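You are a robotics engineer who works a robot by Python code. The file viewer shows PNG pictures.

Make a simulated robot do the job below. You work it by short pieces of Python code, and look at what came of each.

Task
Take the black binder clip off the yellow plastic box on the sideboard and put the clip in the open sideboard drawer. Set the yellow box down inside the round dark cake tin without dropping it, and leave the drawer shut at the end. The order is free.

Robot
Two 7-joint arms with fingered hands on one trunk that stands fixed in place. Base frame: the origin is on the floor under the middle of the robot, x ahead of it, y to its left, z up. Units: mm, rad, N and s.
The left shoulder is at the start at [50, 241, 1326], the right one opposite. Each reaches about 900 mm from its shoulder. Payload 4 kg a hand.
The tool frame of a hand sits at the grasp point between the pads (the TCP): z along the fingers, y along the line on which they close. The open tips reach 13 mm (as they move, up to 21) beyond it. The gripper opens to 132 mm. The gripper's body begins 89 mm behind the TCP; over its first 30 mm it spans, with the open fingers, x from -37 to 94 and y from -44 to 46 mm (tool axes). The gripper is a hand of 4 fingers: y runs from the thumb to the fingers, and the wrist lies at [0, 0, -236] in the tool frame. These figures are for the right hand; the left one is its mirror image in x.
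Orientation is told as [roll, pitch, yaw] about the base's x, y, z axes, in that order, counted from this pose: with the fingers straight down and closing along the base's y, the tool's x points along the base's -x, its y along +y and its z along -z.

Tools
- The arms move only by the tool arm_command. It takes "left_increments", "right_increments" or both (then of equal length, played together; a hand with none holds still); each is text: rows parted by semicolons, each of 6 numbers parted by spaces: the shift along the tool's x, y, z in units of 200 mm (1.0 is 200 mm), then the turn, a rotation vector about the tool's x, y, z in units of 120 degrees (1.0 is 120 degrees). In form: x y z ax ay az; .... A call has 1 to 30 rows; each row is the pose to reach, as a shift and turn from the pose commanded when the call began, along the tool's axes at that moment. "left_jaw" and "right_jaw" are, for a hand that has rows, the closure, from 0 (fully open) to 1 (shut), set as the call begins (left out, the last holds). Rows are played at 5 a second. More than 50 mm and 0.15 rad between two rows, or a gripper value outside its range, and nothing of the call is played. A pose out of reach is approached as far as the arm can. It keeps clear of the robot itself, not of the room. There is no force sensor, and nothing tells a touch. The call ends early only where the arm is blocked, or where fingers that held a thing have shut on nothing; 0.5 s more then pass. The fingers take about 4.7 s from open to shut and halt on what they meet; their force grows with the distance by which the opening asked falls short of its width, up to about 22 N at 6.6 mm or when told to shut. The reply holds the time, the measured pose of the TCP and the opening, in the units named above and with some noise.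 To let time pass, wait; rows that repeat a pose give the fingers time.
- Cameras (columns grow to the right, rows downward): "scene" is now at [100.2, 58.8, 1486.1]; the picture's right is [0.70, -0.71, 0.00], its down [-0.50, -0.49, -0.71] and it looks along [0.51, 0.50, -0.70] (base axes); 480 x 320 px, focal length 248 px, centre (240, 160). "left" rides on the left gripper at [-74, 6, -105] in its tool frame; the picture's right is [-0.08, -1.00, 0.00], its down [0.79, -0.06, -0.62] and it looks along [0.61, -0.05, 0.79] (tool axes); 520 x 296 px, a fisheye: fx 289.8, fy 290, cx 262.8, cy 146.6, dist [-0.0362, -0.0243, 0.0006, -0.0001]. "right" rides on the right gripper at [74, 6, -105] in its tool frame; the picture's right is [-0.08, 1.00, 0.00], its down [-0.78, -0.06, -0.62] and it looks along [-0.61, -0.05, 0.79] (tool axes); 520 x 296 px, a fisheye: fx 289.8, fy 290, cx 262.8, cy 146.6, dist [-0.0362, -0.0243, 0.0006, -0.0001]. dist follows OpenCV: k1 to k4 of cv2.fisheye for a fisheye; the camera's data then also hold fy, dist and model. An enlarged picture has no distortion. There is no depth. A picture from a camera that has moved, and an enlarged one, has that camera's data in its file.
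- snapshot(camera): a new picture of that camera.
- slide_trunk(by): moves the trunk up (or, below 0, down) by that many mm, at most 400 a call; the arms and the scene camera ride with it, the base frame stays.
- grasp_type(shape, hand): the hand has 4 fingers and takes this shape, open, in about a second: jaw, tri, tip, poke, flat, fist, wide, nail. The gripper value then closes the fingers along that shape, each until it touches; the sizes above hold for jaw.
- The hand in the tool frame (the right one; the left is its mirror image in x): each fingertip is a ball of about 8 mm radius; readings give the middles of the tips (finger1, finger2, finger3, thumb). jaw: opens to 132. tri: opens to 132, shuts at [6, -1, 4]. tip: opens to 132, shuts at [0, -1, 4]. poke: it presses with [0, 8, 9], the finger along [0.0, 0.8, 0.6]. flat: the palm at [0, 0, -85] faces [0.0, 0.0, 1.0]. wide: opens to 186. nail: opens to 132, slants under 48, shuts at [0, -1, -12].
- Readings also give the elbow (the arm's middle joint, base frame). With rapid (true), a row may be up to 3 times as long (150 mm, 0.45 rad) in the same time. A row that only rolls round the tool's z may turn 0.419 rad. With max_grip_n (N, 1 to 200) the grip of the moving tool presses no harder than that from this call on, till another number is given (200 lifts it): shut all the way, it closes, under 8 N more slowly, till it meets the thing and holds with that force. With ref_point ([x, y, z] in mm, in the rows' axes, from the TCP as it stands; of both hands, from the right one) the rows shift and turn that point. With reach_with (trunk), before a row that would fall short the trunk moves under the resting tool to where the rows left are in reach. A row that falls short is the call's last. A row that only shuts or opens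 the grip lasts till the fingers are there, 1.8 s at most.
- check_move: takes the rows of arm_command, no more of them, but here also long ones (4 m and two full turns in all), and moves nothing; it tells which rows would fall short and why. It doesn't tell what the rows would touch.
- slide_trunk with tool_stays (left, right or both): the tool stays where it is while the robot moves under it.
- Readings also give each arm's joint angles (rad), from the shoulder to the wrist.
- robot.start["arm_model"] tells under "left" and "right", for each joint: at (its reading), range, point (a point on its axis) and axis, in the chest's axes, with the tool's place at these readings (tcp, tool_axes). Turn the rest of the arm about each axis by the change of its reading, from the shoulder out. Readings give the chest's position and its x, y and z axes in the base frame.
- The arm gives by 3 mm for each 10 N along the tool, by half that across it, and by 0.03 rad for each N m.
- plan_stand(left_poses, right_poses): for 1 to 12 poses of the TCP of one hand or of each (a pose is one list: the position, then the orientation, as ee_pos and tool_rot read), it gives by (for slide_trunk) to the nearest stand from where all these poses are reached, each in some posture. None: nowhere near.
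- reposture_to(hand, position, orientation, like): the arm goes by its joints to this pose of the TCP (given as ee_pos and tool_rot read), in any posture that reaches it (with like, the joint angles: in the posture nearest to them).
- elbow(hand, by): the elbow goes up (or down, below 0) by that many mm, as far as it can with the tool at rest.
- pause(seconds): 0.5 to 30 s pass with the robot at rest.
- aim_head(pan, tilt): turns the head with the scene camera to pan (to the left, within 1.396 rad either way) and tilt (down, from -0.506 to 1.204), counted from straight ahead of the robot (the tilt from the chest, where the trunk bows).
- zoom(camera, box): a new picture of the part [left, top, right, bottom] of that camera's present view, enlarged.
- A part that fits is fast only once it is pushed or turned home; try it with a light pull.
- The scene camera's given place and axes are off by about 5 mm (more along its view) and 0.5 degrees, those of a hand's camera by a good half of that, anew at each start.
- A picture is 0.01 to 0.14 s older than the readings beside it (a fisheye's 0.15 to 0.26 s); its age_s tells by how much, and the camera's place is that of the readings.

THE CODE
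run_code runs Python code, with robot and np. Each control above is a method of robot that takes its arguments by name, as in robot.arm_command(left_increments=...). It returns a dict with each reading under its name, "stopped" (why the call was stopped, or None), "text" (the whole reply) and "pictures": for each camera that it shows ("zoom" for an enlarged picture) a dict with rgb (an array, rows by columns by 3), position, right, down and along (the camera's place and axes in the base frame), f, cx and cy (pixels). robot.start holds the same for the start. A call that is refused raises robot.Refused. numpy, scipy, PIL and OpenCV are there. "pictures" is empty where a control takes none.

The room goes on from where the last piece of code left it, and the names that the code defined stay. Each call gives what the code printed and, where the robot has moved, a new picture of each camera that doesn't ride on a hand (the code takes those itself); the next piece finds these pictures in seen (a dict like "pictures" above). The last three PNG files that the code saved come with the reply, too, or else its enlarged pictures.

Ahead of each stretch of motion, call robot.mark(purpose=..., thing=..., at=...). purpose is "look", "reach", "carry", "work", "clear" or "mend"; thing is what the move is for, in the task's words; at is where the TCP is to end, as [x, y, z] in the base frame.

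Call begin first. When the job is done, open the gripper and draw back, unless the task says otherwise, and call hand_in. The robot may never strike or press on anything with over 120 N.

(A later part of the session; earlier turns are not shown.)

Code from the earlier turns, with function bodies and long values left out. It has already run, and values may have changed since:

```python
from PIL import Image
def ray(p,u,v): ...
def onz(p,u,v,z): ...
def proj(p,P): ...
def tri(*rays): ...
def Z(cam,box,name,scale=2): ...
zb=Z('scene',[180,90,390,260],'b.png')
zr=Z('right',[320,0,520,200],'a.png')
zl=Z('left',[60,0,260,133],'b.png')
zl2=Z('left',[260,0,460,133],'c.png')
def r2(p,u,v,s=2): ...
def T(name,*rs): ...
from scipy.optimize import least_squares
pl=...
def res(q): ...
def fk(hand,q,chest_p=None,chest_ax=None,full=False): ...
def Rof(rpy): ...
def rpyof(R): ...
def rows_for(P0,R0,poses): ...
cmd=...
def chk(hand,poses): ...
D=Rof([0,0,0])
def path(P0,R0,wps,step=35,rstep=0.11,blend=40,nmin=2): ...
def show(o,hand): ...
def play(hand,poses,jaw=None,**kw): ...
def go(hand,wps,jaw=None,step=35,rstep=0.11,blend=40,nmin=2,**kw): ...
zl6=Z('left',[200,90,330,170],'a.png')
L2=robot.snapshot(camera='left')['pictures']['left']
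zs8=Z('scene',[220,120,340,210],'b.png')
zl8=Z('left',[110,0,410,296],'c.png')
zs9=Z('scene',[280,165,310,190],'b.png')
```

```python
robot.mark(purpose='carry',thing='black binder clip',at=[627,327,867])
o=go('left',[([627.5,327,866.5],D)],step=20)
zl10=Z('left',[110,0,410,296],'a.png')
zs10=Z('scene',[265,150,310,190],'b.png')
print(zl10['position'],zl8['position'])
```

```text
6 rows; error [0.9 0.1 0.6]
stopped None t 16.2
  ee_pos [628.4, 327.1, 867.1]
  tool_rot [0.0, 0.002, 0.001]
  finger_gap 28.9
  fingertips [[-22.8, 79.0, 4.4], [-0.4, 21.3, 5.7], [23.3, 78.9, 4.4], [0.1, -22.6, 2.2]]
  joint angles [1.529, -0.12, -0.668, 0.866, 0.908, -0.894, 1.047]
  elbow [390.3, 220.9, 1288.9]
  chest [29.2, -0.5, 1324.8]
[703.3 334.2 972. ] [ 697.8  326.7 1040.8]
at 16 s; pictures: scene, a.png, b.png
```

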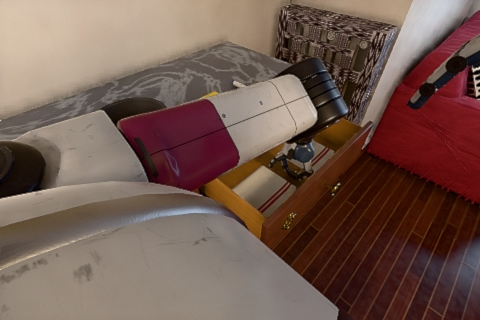

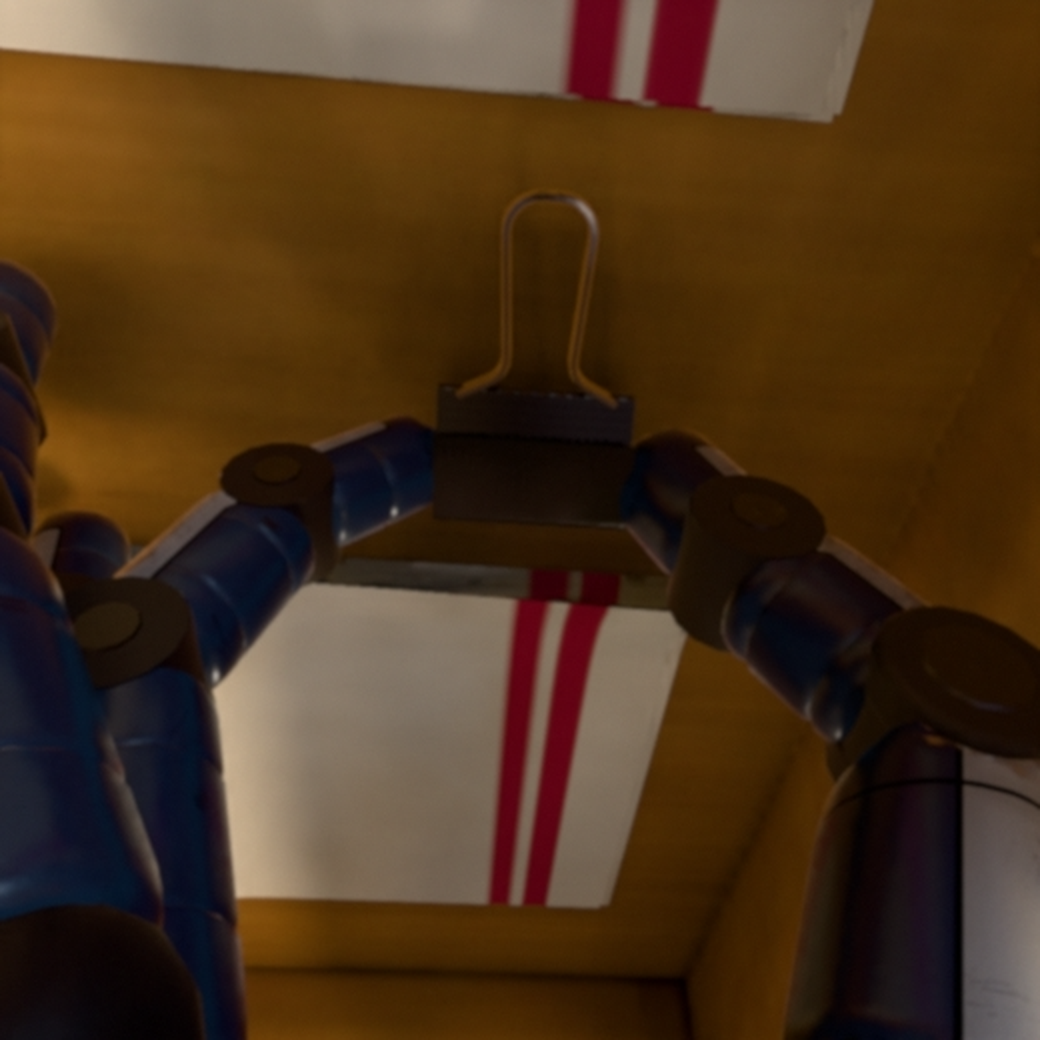

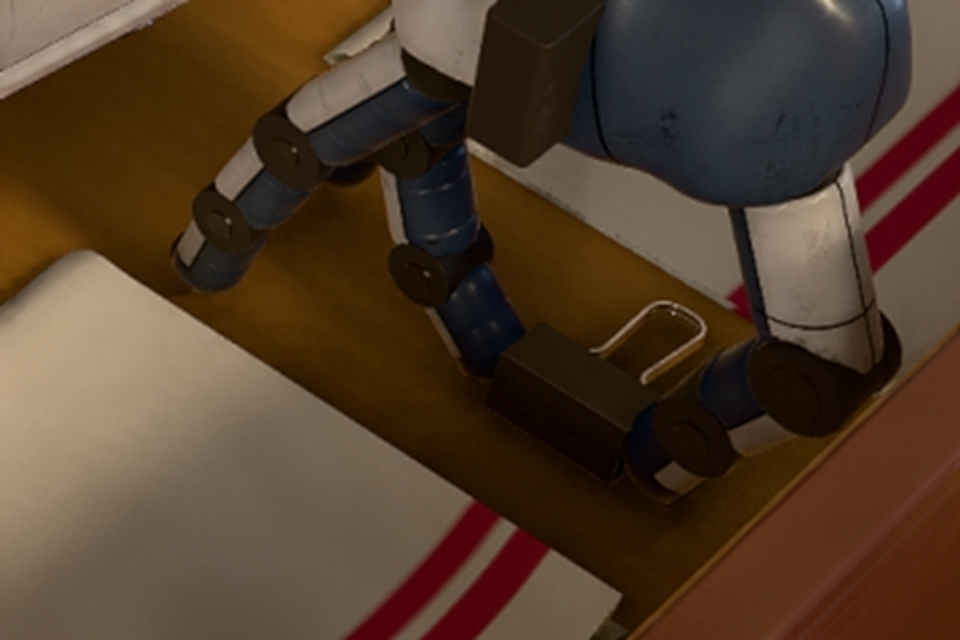

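```python
T('t2 corner',r2(zl8,724,28),r2(zl10,833,122))
T('t1 -x-y',r2(zl8,586,737),r2(zl10,609,908))
T('floor corner',r2(zl8,655,816),r2(zl10,686,979))
T('t1 stripe lower',r2(zl10,550,571),r2(zl10,550,571.1)) if False else None
for h in(848,851,854): print(h,onz(zl10,549/2,571/2,h),onz(zl10,602/2,574/2,h))
# closed fronts of the neighbouring drawer, seen at the start by the right camera
for h in(975,985):
    print('side wall meets',[onz(zr,u/2,v/2,h) for u,v in[(770,48)]])
for u,v in[(770,48),(558,87),(290,150)]:
    o_,d_=r2(zr,u,v); print([o_+d_*(x-o_[0])/d_[0] for x in(330,340,350)])
for u,v in[(150,335),(160,390)]:
    o_,d_=r2(zb,u,v); print([o_+d_*(x-o_[0])/d_[0] for x in(340,350)])
th=np.radians(35);RP=Rof([th,0,0]);print(RP[:,2])
off=RP@np.array([0,74,5.]);print(off)
pre=np.array([540,190,920])-off;end=np.array([540,470,920])-off
o=chk('left',[([628,325,1030],D),([570,170,1030],Rof([th*0.6,0,0])),(pre,RP),(end,RP)])
```

```text
t2 corner [676.7 279.4 821.9] [0.4 0.4]
t1 -x-y [421.7 283.7 838.4] [1.1 1.1]
floor corner [363.4 244.  838.1] [1.1 1.1]
848 [590.7 322.  848. ] [590.7 310.6 848. ]
851 [593.4 322.3 851. ] [593.5 311.2 851. ]
854 [596.1 322.6 854. ] [596.2 311.7 854. ]
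side wall meets [array([350.2, 458.8, 975. ])]
side wall meets [array([351. , 449.3, 985. ])]
[array([330. , 703.8, 716.3]), array([340. , 582.5, 844.3]), array([350. , 461.3, 972.4])]
[array([330. , 664.5, 574.4]), array([340. , 550.3, 727.9]), array([350. , 436.1, 881.3])]
[array([ 330. ,  757.9, -104.8]), array([340. , 626.9, 170.4]), array([350. , 496. , 445.6])]
[array([340. , 459.5, 962.9]), array([350. , 476.3, 941.1])]
[array([340. , 459.8, 896.5]), array([350. , 476.5, 872. ])]
[ 0.   0.6 -0.8]
[ 0.  63.5 38.3]
every row is in reach
left fingertips at the last pose, as now bent (base frame): [[563.0, 474.0, 924.0], [540.0, 427.0, 890.0], [517.0, 474.0, 924.0], [540.0, 389.0, 867.0]]
at 16 s; pictures: scene
```

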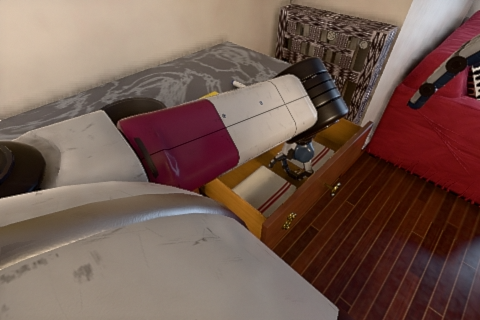

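```python
T('clip spine top +y',r2(zl10,433,517),r2(zs10,501,356))
T('clip spine top -y',r2(zl10,620,528),r2(zs10,628,434))
T('t1 upper stripe1',r2(zl10,532,601),r2(zs10,486,506))
T('t1 upper stripe2',r2(zl10,588,605),r2(zs10,534,540))
T('t2 stripe1',r2(zl10,594,98),r2(zs9,714,127))
T('t2 stripe2',r2(zl10,682,108),r2(zs9,782,171))
T('t2 corner',r2(zl10,833,122),r2(zs9,918,252))
zl11=Z('left',[235,0,375,60],'a.png')
zs11=Z('scene',[282,172,306,192],'b.png')
zl12=Z('left',[220,130,320,200],'c.png')
```

```text
clip spine top +y [619.6 341.  865.9] [4. 4.]
clip spine top -y [619.4 308.7 865.6] [3.9 3.9]
t1 upper stripe1 [591.1 322.  856.1] [3.7 3.7]
t1 upper stripe2 [590.6 310.  855.6] [4.1 4.1]
t2 stripe1 [682.8 319.  843.9] [5. 5.]
t2 stripe2 [682.3 306.7 843.8] [4.1 4.1]
t2 corner [682.1 284.3 843.8] [3.6 3.6]
at 16 s; pictures: a.png, b.png, c.png
```

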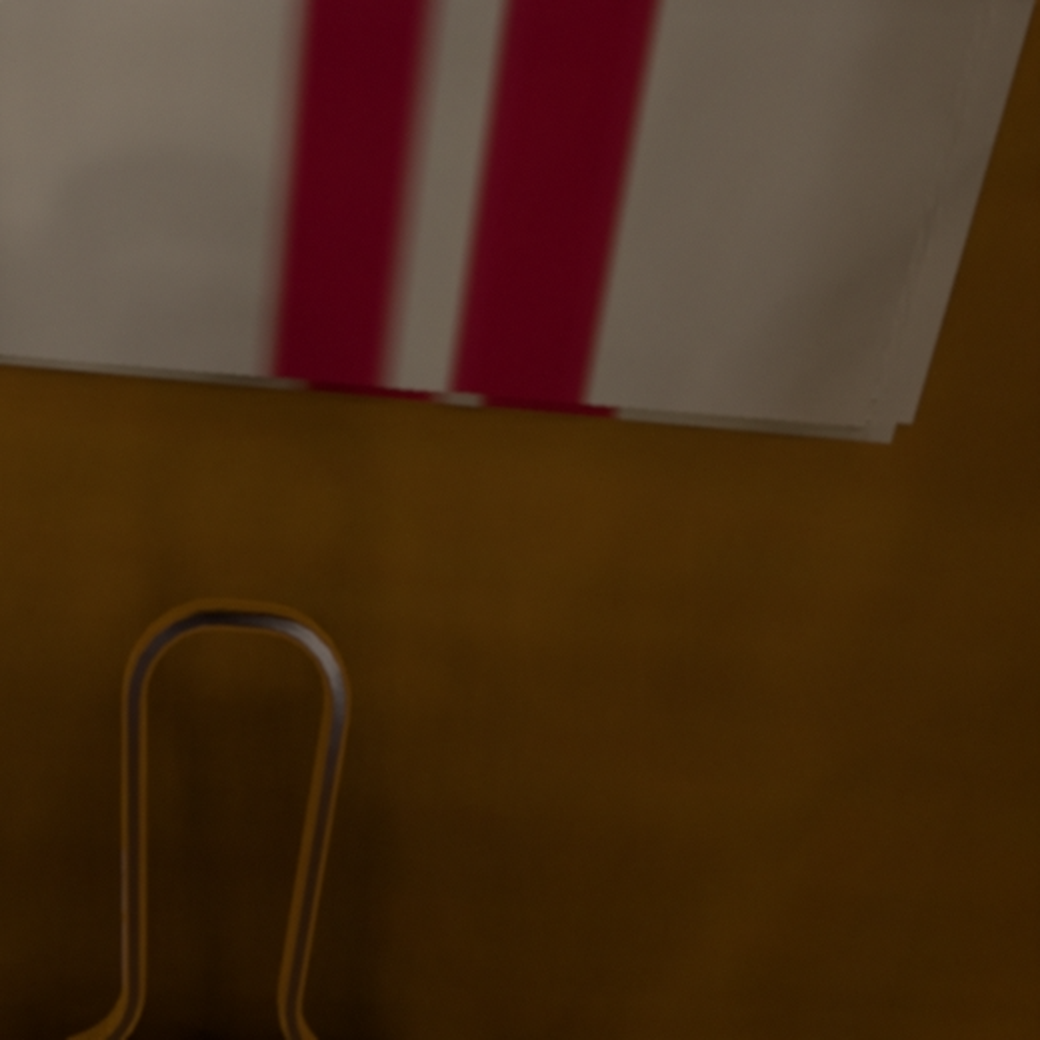

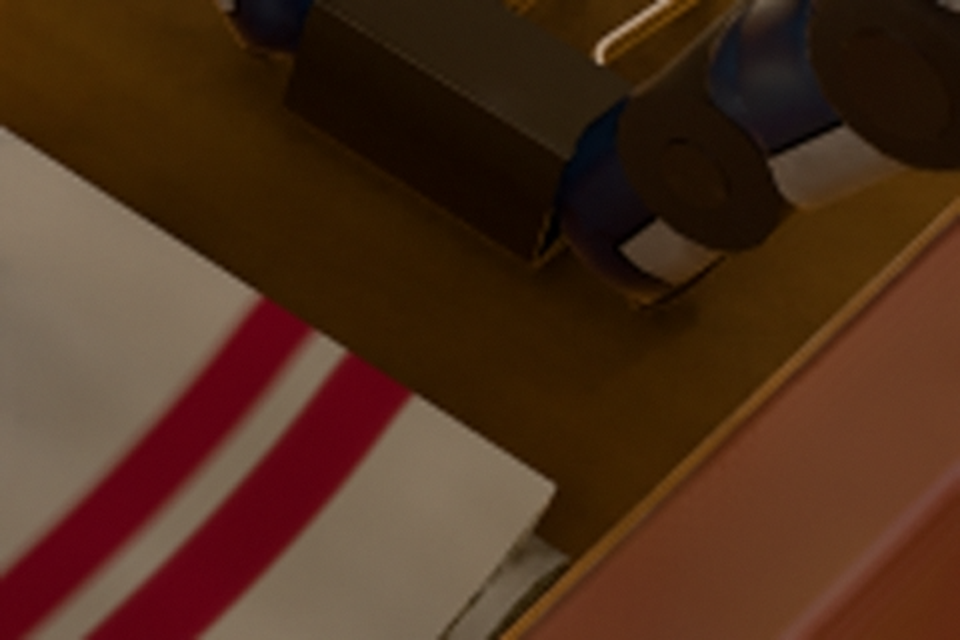

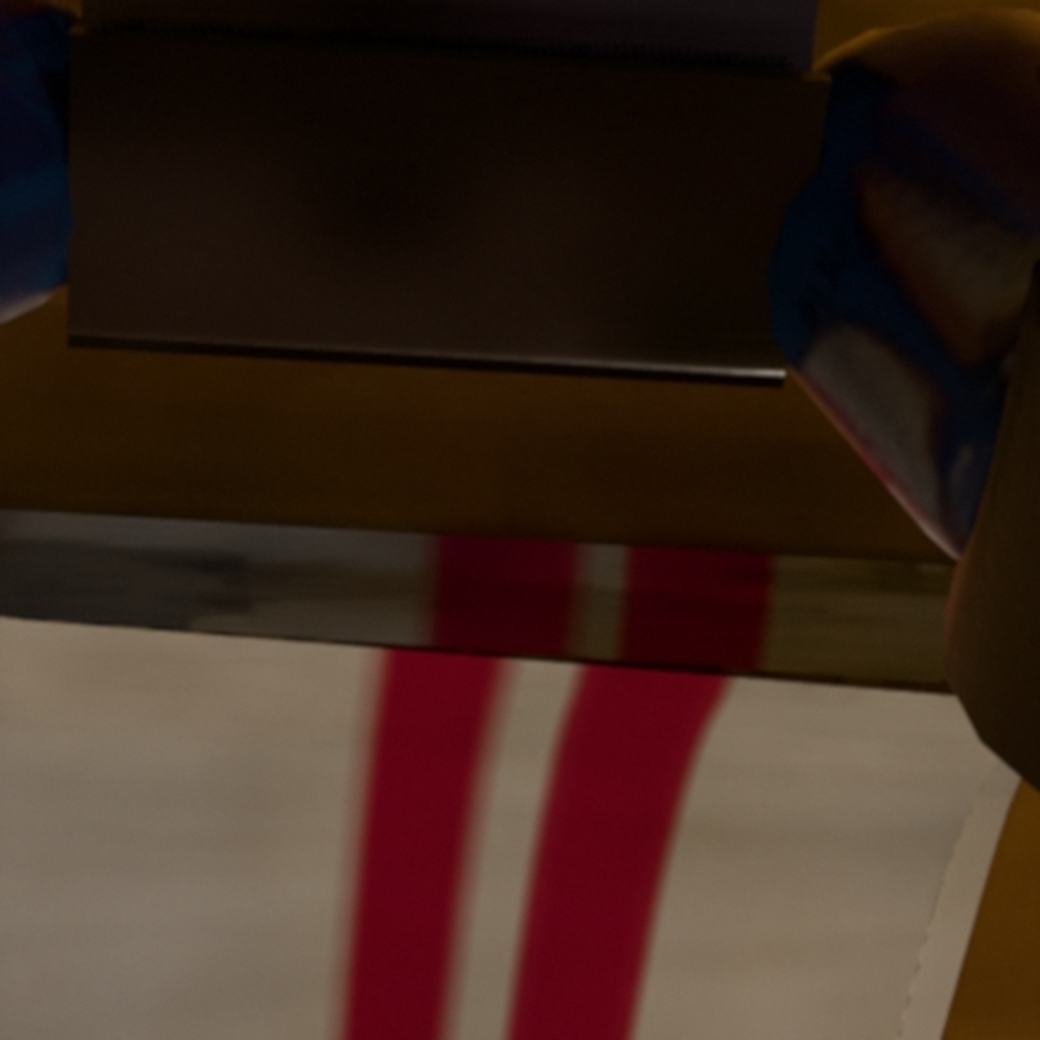

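```python
robot.mark(purpose='carry',thing='black binder clip',at=[627.5,327,862.5])
o=play('left',[(np.array([627.5,327,862.5]),D)])
robot.mark(purpose='clear',thing='black binder clip',at=[620,318,1025])
ps=[cmd['left']]*3+path(*cmd['left'],[([627.5,325,920],D),([620,318,1025],D)],step=30)
o=play('left',ps,jaw=0.62)
zs12=Z('scene',[220,120,340,210],'a.png')
L3=robot.snapshot(camera='left')['pictures']['left']
Image.fromarray(L3['rgb']).resize((1040,592)).save('b.png')
```

```text
1 rows; error [ 0.  -0.8  2.4]
stopped None t 16.7
  ee_pos [627.5, 326.2, 864.9]
  tool_rot [0.0, -0.002, 0.0]
  finger_gap 29.0
  fingertips [[-22.8, 79.0, 4.4], [-0.4, 21.3, 5.7], [23.3, 78.9, 4.4], [0.1, -22.6, 2.2]]
  joint angles [1.524, -0.119, -0.667, 0.857, 0.908, -0.892, 1.049]
  elbow [392.9, 217.9, 1285.5]
  chest [28.9, -0.7, 1324.9]
11 rows; error [ 0.7 -0.1 -0.4]
stopped None t 20.1
  ee_pos [620.7, 317.9, 1024.6]
  tool_rot [0.0, -0.002, 0.0]
  finger_gap 50.1
  fingertips [[-23.2, 102.0, -11.9], [-0.2, 32.6, 4.9], [22.9, 102.4, -12.7], [0.4, -34.9, 3.3]]
  joint angles [1.899, -0.241, -0.677, 1.203, 0.88, -1.011, 0.965]
  elbow [376.5, 179.0, 1413.3]
  chest [30.5, 0.4, 1326.8]
at 20 s; pictures: scene, a.png, b.png
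```

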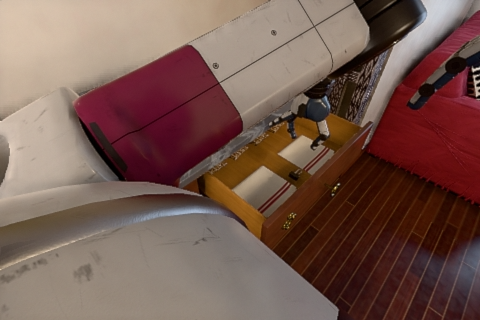

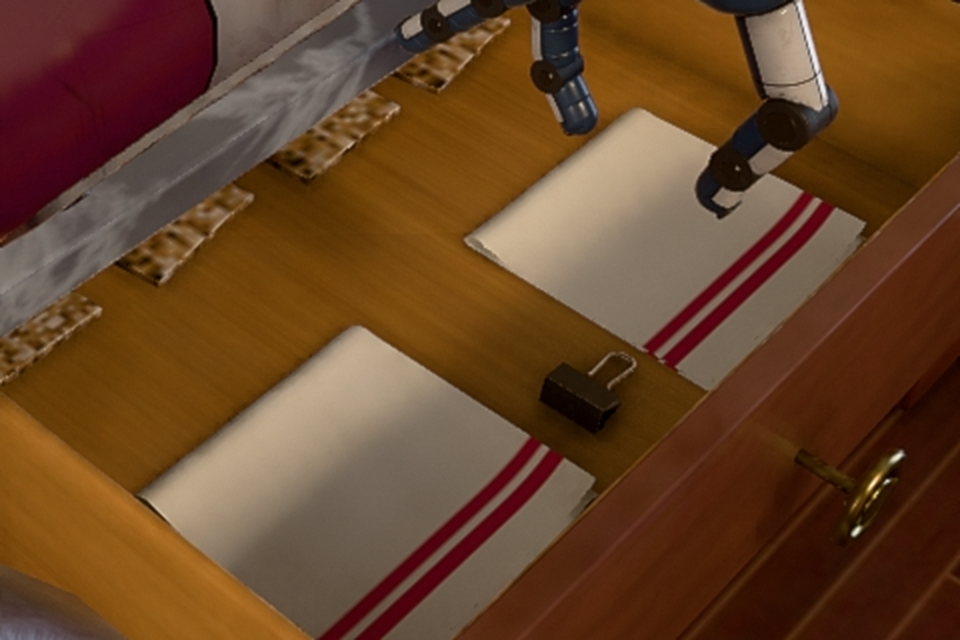

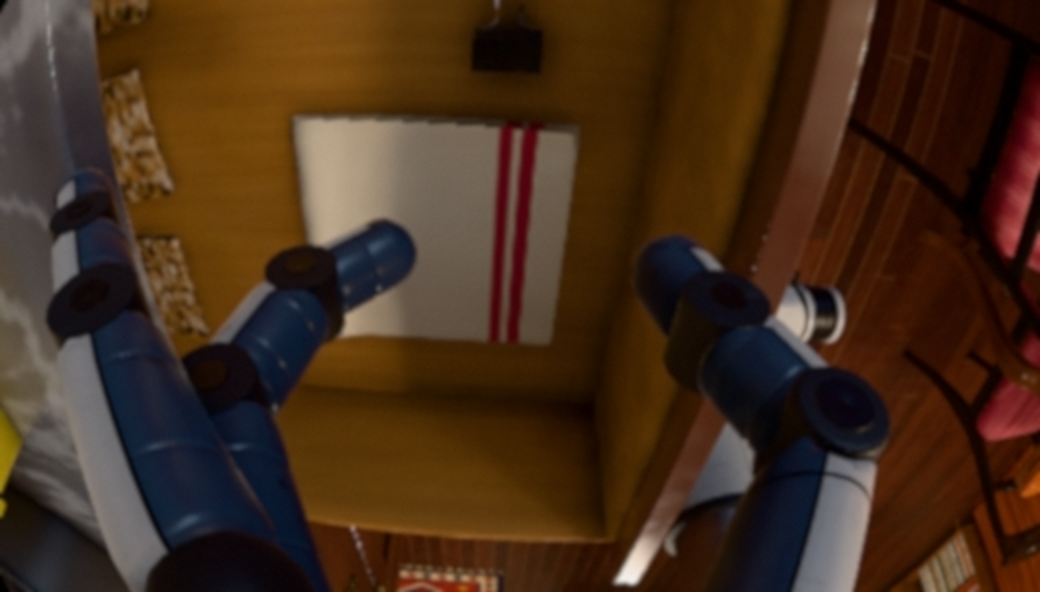

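```python
robot.mark(purpose='reach',thing='yellow plastic box',at=[527,620,1043])
o=robot.grasp_type(shape='jaw',hand='left'); show(o,'left')
o=go('left',[([590,400,1110],D),([527,620,1115],D)],jaw=0.3,step=36,blend=70,max_grip_n=15)
zl13=Z('left',[160,0,360,150],'a.png')
zs13=Z('scene',[160,50,260,130],'b.png')
zl14=Z('left',[100,130,330,296],'c.png')
print(zl13['position'])
```

```text
stopped None t 21.0
  ee_pos [620.7, 318.1, 1024.2]
  tool_rot [0.0, 0.0, 0.001]
  finger_gap 126.1
  fingertips [[-23.3, 76.0, 4.3], [-0.2, 73.2, 5.3], [23.1, 76.2, 3.9], [-0.4, -72.3, 4.5]]
  joint angles [1.897, -0.241, -0.677, 1.201, 0.88, -1.012, 0.967]
  elbow [376.5, 179.0, 1413.3]
  chest [30.5, 0.5, 1326.8]
12 rows; error [-0.6  1.1 -0.2]
stopped None t 24.0
  ee_pos [526.4, 621.1, 1114.8]
  tool_rot [0.0, 0.0, 0.0]
  finger_gap 92.1
  fingertips [[-23.0, 53.8, 4.5], [-0.8, 54.2, 5.3], [23.2, 53.8, 5.4], [-0.4, -55.7, 4.4]]
  joint angles [1.997, 0.33, -0.892, 0.984, 0.73, -1.216, 0.562]
  elbow [346.8, 376.7, 1442.5]
  chest [30.4, 0.4, 1326.6]
[ 602.5  627.8 1219.4]
at 24 s; pictures: scene, a.png, b.png, c.png
```

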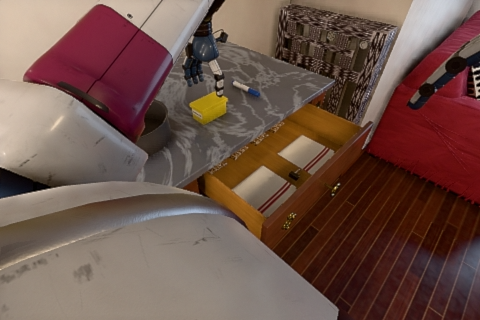

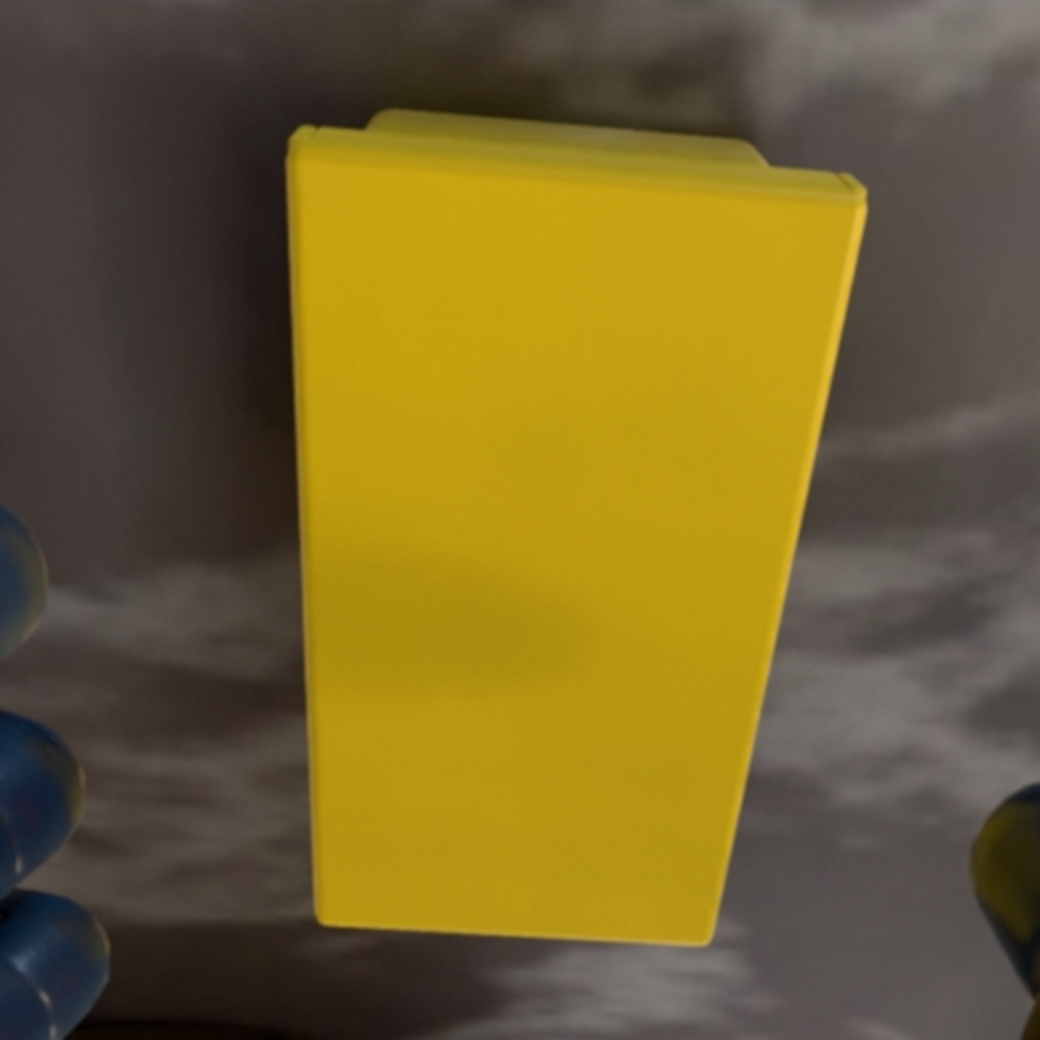

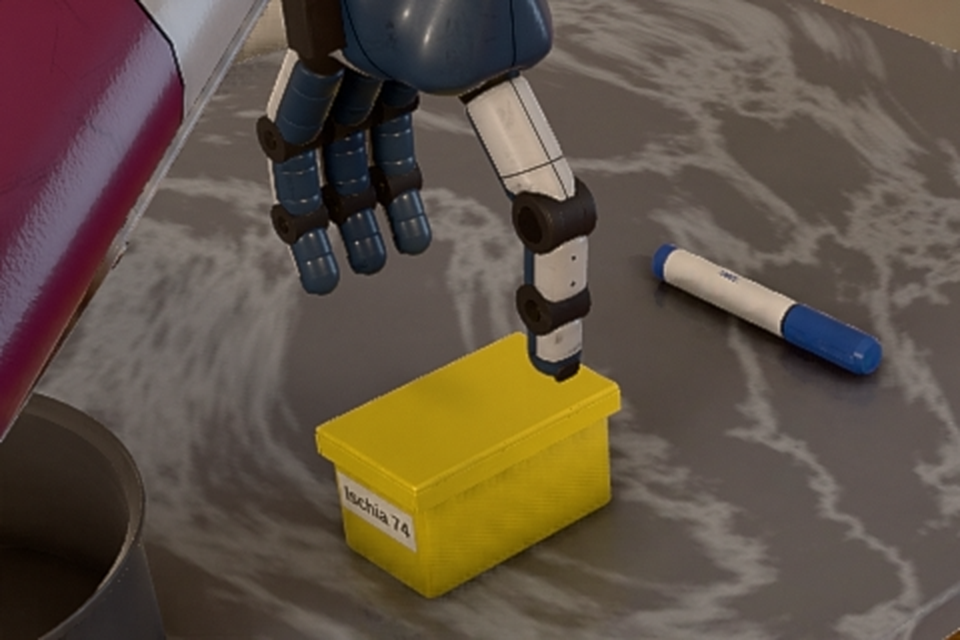

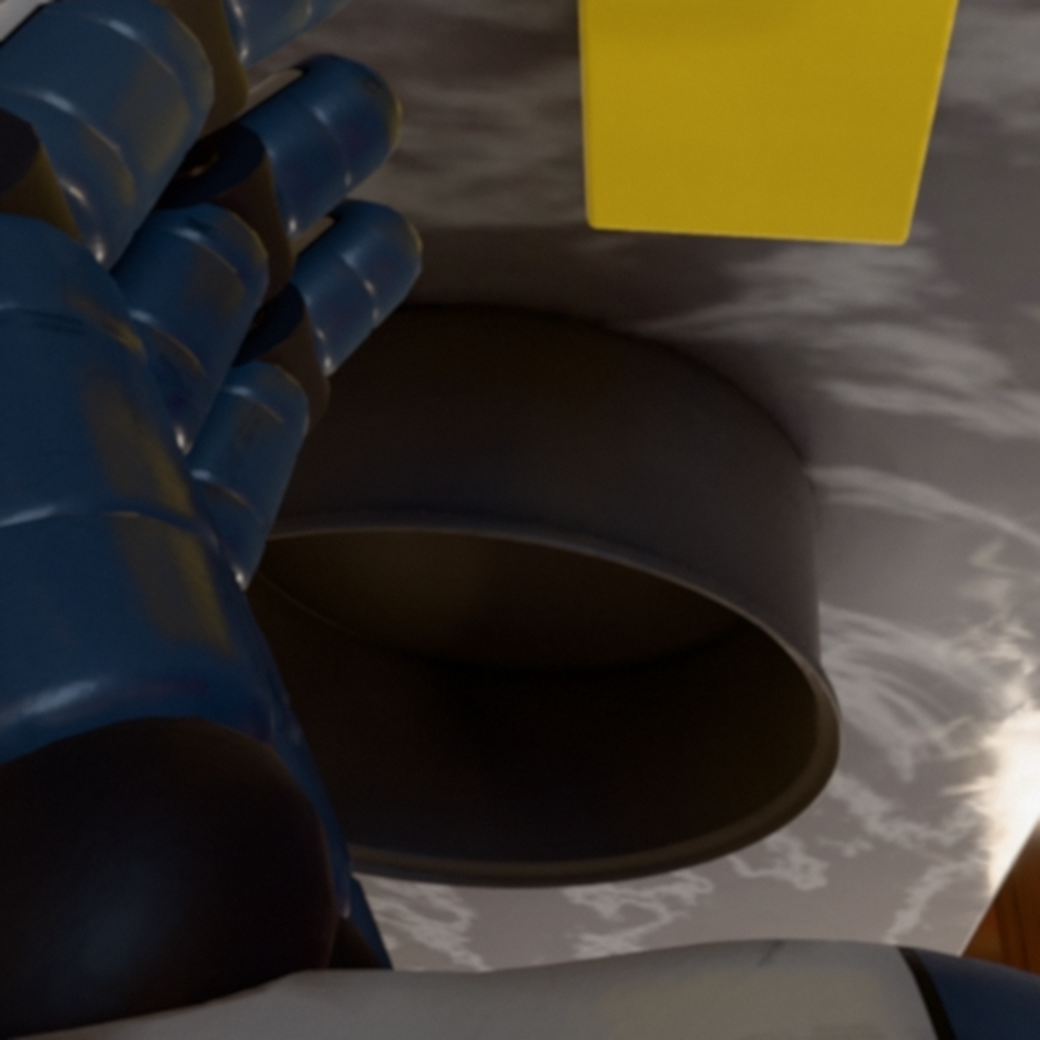

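```python
pts=[onz(zl13,u/2,v/2,1065) for u,v in[(287,155),(867,207),(712,947),(315,925)]];print(pts,np.mean(pts,0))
pl2=[(275,528),(400,515),(500,522),(600,543),(700,580),(780,634),(825,685),(840,730),(825,780),(780,828),(700,866),(600,885),(500,887),(400,879)]
def res(q):
    o=[]
    for p,pts in((zl14,pl2),(zl,pl)):
        for u,v in pts:
            P=onz(p,u/2,v/2,q[2]); o.append(np.hypot(P[0]-q[0],P[1]-q[1])-q[3])
    return o
f=least_squares(res,[300,650,1080,100]);print('tin rim',f.x,np.round(f.fun,1))
# inner floor edge
fl1=[(398,500),(405,430),(440,372),(430,600),(520,705),(600,745),(680,757),(760,738)];fl2=[(270,582),(340,627),(420,655),(560,672),(680,655),(740,625)]
def res(q):
    o=[]
    for p,pts in((zl14,fl2),(zl,fl1)):
        for u,v in pts:
            P=onz(p,u/2,v/2,q[0]); o.append(np.hypot(P[0]-f.x[0],P[1]-f.x[1])-q[1])
    return o
g=least_squares(res,[1015,100]);print('tin floor',g.x,np.round(g.fun,1))
for h in(1008,1012,1016): print(h,[round(np.hypot(*(onz(zl14,u/2,v/2,h)[:2]-f.x[:2])),1) for u,v in[(420,304),(520,308),(620,330),(720,380),(790,445)]])
```

```text
[array([ 578.6,  652.5, 1065. ]), array([ 578.5,  590.4, 1065. ]), array([ 473.7,  590.3, 1065. ]), array([ 473.3,  652.6, 1065. ])] [ 526.   621.5 1065. ]
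tin rim [ 295.4  689.  1083.   106. ] [-0.1  2.   2.5  2.3  1.8 -0.  -0.3 -0.5 -1.4 -0.4  1.6  1.9  0.6  1.3
 -1.  -0.6 -0.5 -0.4 -0.1 -0.7 -0.9 -1.4 -1.8 -0.9 -0.2  0.3 -0.1 -0.8
 -0.9 -1.3]
tin floor [1011.   98.] [ 1.3  1.4  0.1 -0.6  0.6 -0.5 -1.1  0.6  1.9 -3.2 -1.8 -1.4 -0.   2.6]
1008 [np.float64(100.8), np.float64(99.7), np.float64(99.5), np.float64(98.7), np.float64(99.9)]
1012 [np.float64(104.4), np.float64(103.7), np.float64(103.4), np.float64(102.0), np.float64(101.8)]
1016 [np.float64(108.0), np.float64(107.7), np.float64(107.4), np.float64(105.4), np.float64(103.9)]
at 24 s; pictures: none, as the robot has not moved
```

```python
robot.mark(purpose='reach',thing='yellow plastic box',at=[526,621,1043])
o=go('left',[([526,621,1043],D)],jaw=0.4,step=22)
o=play('left',[cmd['left']],jaw=1.0,max_grip_n=14)
zl15=Z('left',[110,0,410,296],'a.png')
zs15=Z('scene',[170,70,250,130],'b.png')
```

```text
6 rows; error [-1.3 -0.5  2.4]
stopped None t 25.5
  ee_pos [524.7, 620.5, 1045.4]
  tool_rot [0.0, 0.0, 0.001]
  finger_gap 78.2
  fingertips [[-23.1, 47.7, 4.1], [0.0, 47.3, 4.8], [23.1, 46.8, 4.9], [0.2, -49.2, 3.9]]
  joint angles [1.89, 0.358, -0.81, 0.991, 0.757, -1.1, 0.55]
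  elbow [353.9, 381.7, 1405.3]
  chest [30.5, 0.4, 1326.6]
1 rows; error [-1.2 -0.3  2.2]
stopped None t 27.4
  ee_pos [524.8, 620.7, 1045.2]
  tool_rot [0.0, 0.0, 0.001]
  finger_gap 51.3
  fingertips [[-23.3, 32.6, 5.3], [-0.1, 33.2, 5.8], [22.6, 33.0, 5.5], [0.0, -35.9, 3.0]]
  joint angles [1.89, 0.358, -0.81, 0.991, 0.757, -1.1, 0.548]
  elbow [353.9, 381.7, 1405.3]
  chest [30.6, 0.6, 1326.6]
at 27 s; pictures: scene, a.png, b.png
```

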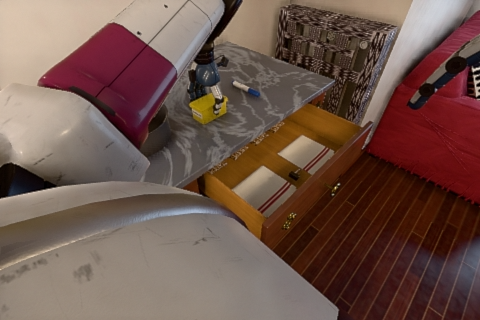

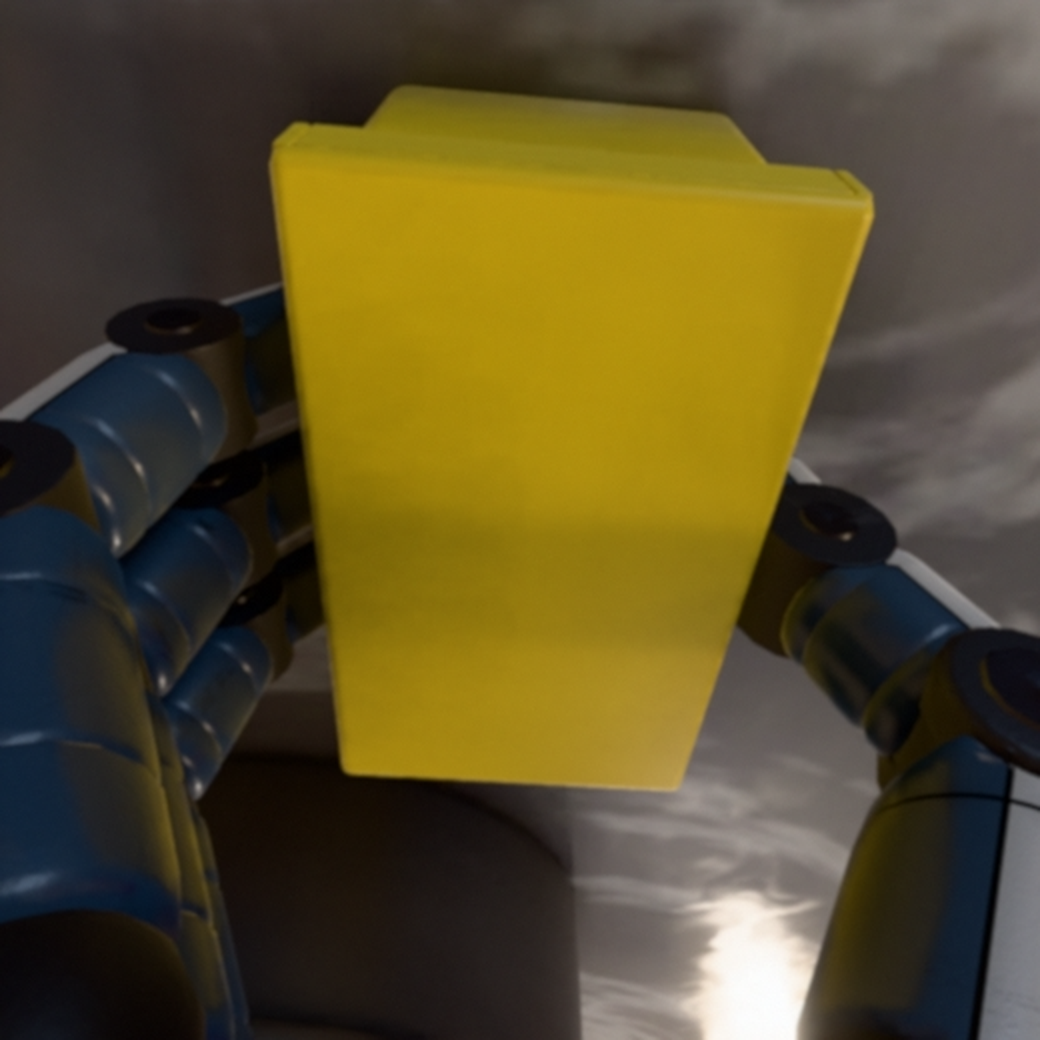

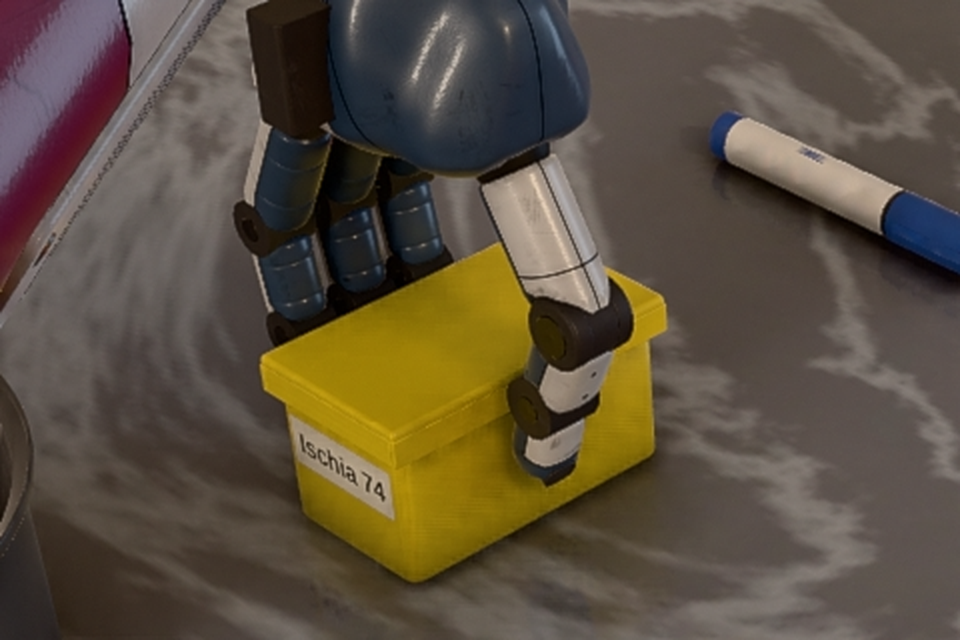

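```python
cmd['left']=(np.array([525.2,620.7,1044.8]),D)
robot.mark(purpose='carry',thing='yellow plastic box',at=[295,689,1046])
o=go('left',[([525.2,620.7,1152],D),([295,689,1152],D),([295,689,1060],D)],step=27,blend=42)
zl16=Z('left',[110,0,410,296],'a.png')
L4=robot.snapshot(camera='left')['pictures']['left']
Image.fromarray(L4['rgb']).resize((1040,592)).save('b.png')
zs16=Z('scene',[90,80,210,170],'c.png')
```

```text
19 rows; error [ 0.1  0.4 -1.3]
stopped None t 31.6
  ee_pos [295.1, 689.4, 1058.7]
  tool_rot [0.0, 0.0, 0.0]
  finger_gap 51.3
  fingertips [[-23.3, 32.6, 5.3], [-0.1, 33.2, 5.8], [22.6, 33.0, 5.5], [0.0, -35.9, 3.0]]
  joint angles [2.295, 0.56, -1.007, 1.56, 0.663, -0.806, 0.033]
  elbow [267.9, 442.8, 1495.9]
  chest [29.9, 0.4, 1325.5]
at 32 s; pictures: scene, a.png, b.png, c.png
```

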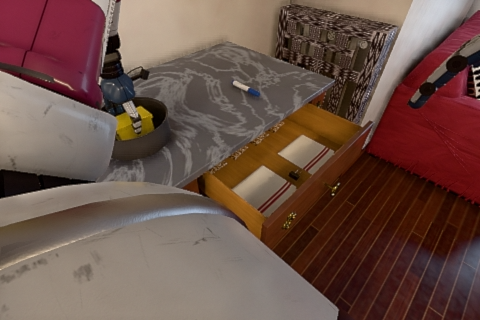

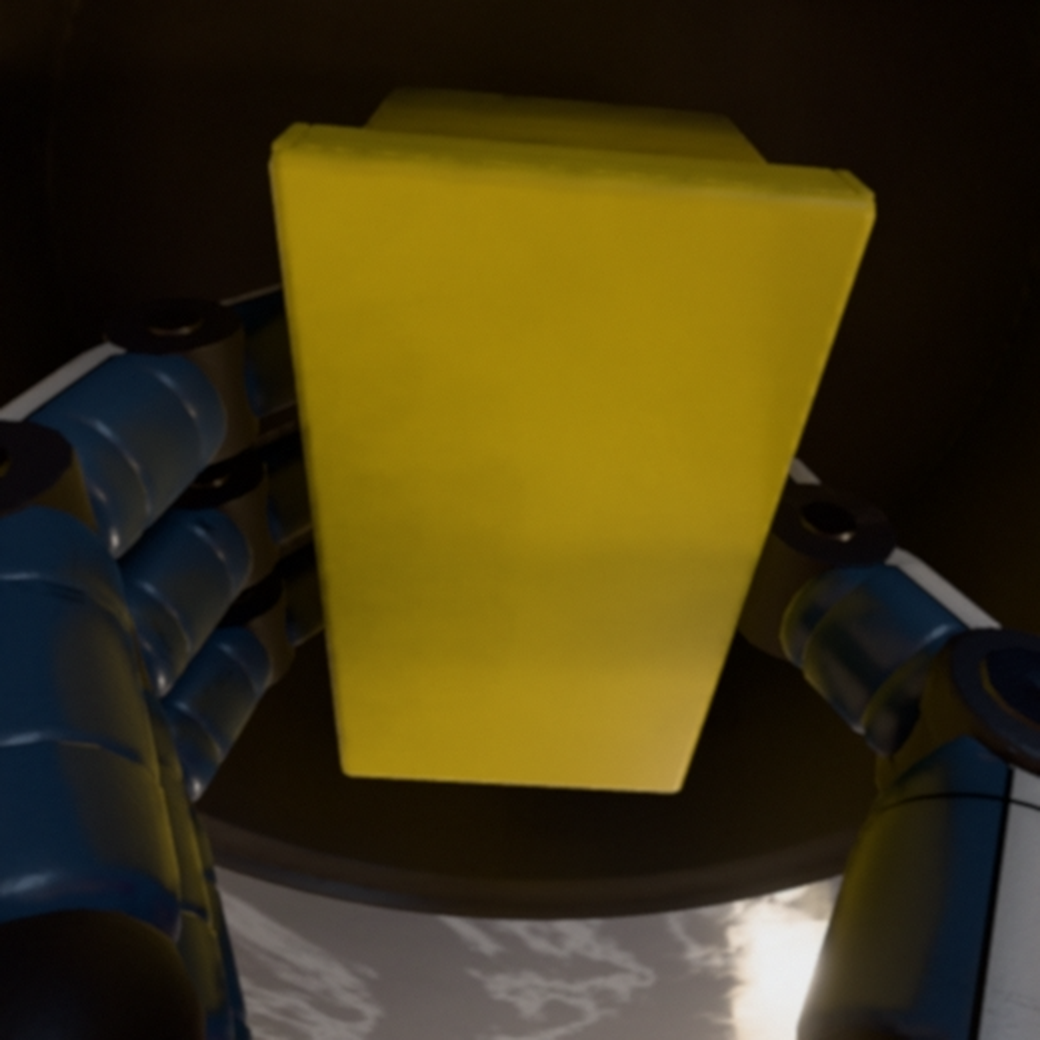

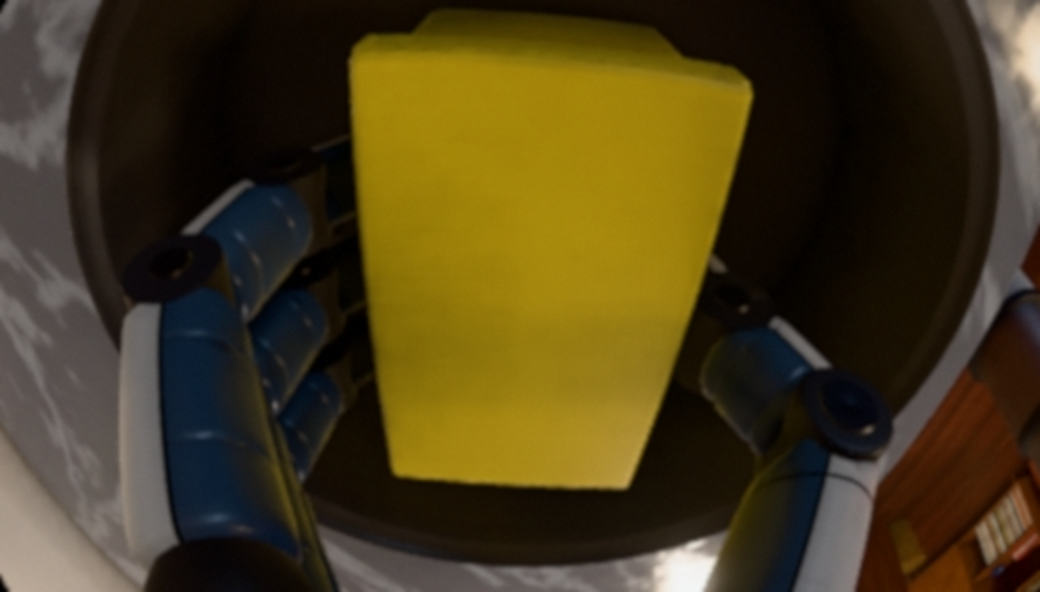

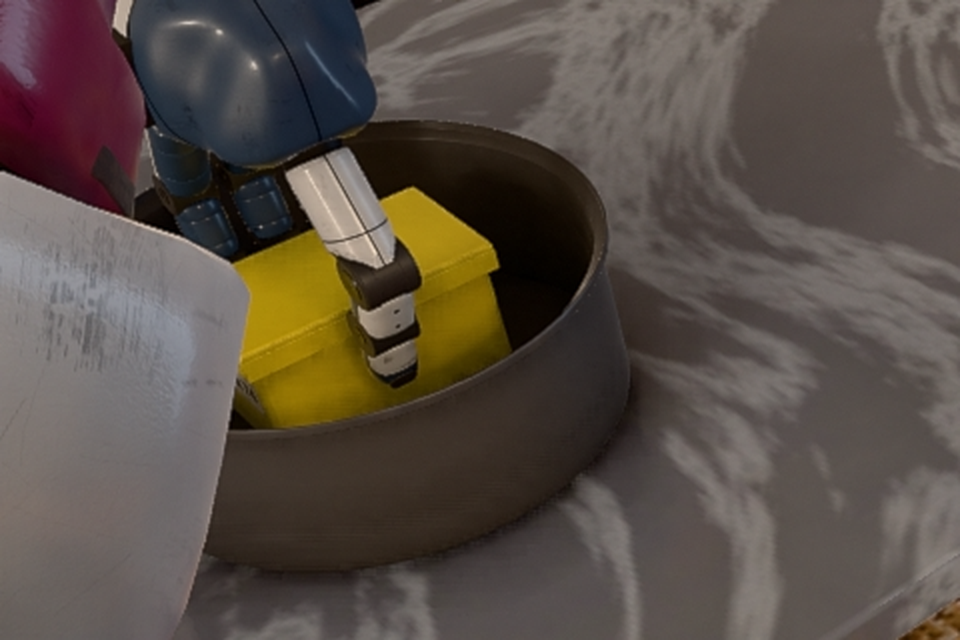

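```python
robot.mark(purpose='carry',thing='yellow plastic box',at=[295,689,1045.5])
o=play('left',[(np.array([295,689,z_]),D) for z_ in(1054,1049,1045.5)])
zl17=Z('left',[110,0,410,296],'a.png')
zs17=Z('scene',[90,80,210,170],'c.png')
print(zl16['position'],zl17['position'],zl15['position'])
def ymask(p):
    a=p['rgb'].astype(float);return (a[...,0]>90)&(a[...,2]<0.55*a[...,0])
for q in(zl15,zl16,zl17):
    m=ymask(q);yy,xx=np.nonzero(m);print(m.sum(),xx.mean(),yy.mean())
```

```text
3 rows; error [ 1.4 -0.2  2.1]
stopped None t 32.5
  ee_pos [296.4, 688.8, 1047.6]
  tool_rot [0.004, -0.002, -0.002]
  finger_gap 51.3
  fingertips [[-23.3, 32.6, 5.3], [-0.1, 33.2, 5.8], [22.6, 33.0, 5.5], [0.0, -35.9, 3.0]]
  joint angles [2.278, 0.576, -0.984, 1.559, 0.67, -0.78, 0.03]
  elbow [268.8, 448.2, 1491.4]
  chest [29.2, -0.0, 1326.2]
[ 368.7  695.1 1163.6] [ 370.1  694.6 1152.3] [ 599.6  625.4 1148.7]
80666 273.2318077008901 208.2425309300077
75965 273.49297702889487 217.6343974198644
72966 273.3510128004824 223.58177781432448
at 33 s; pictures: scene, a.png, c.png
```

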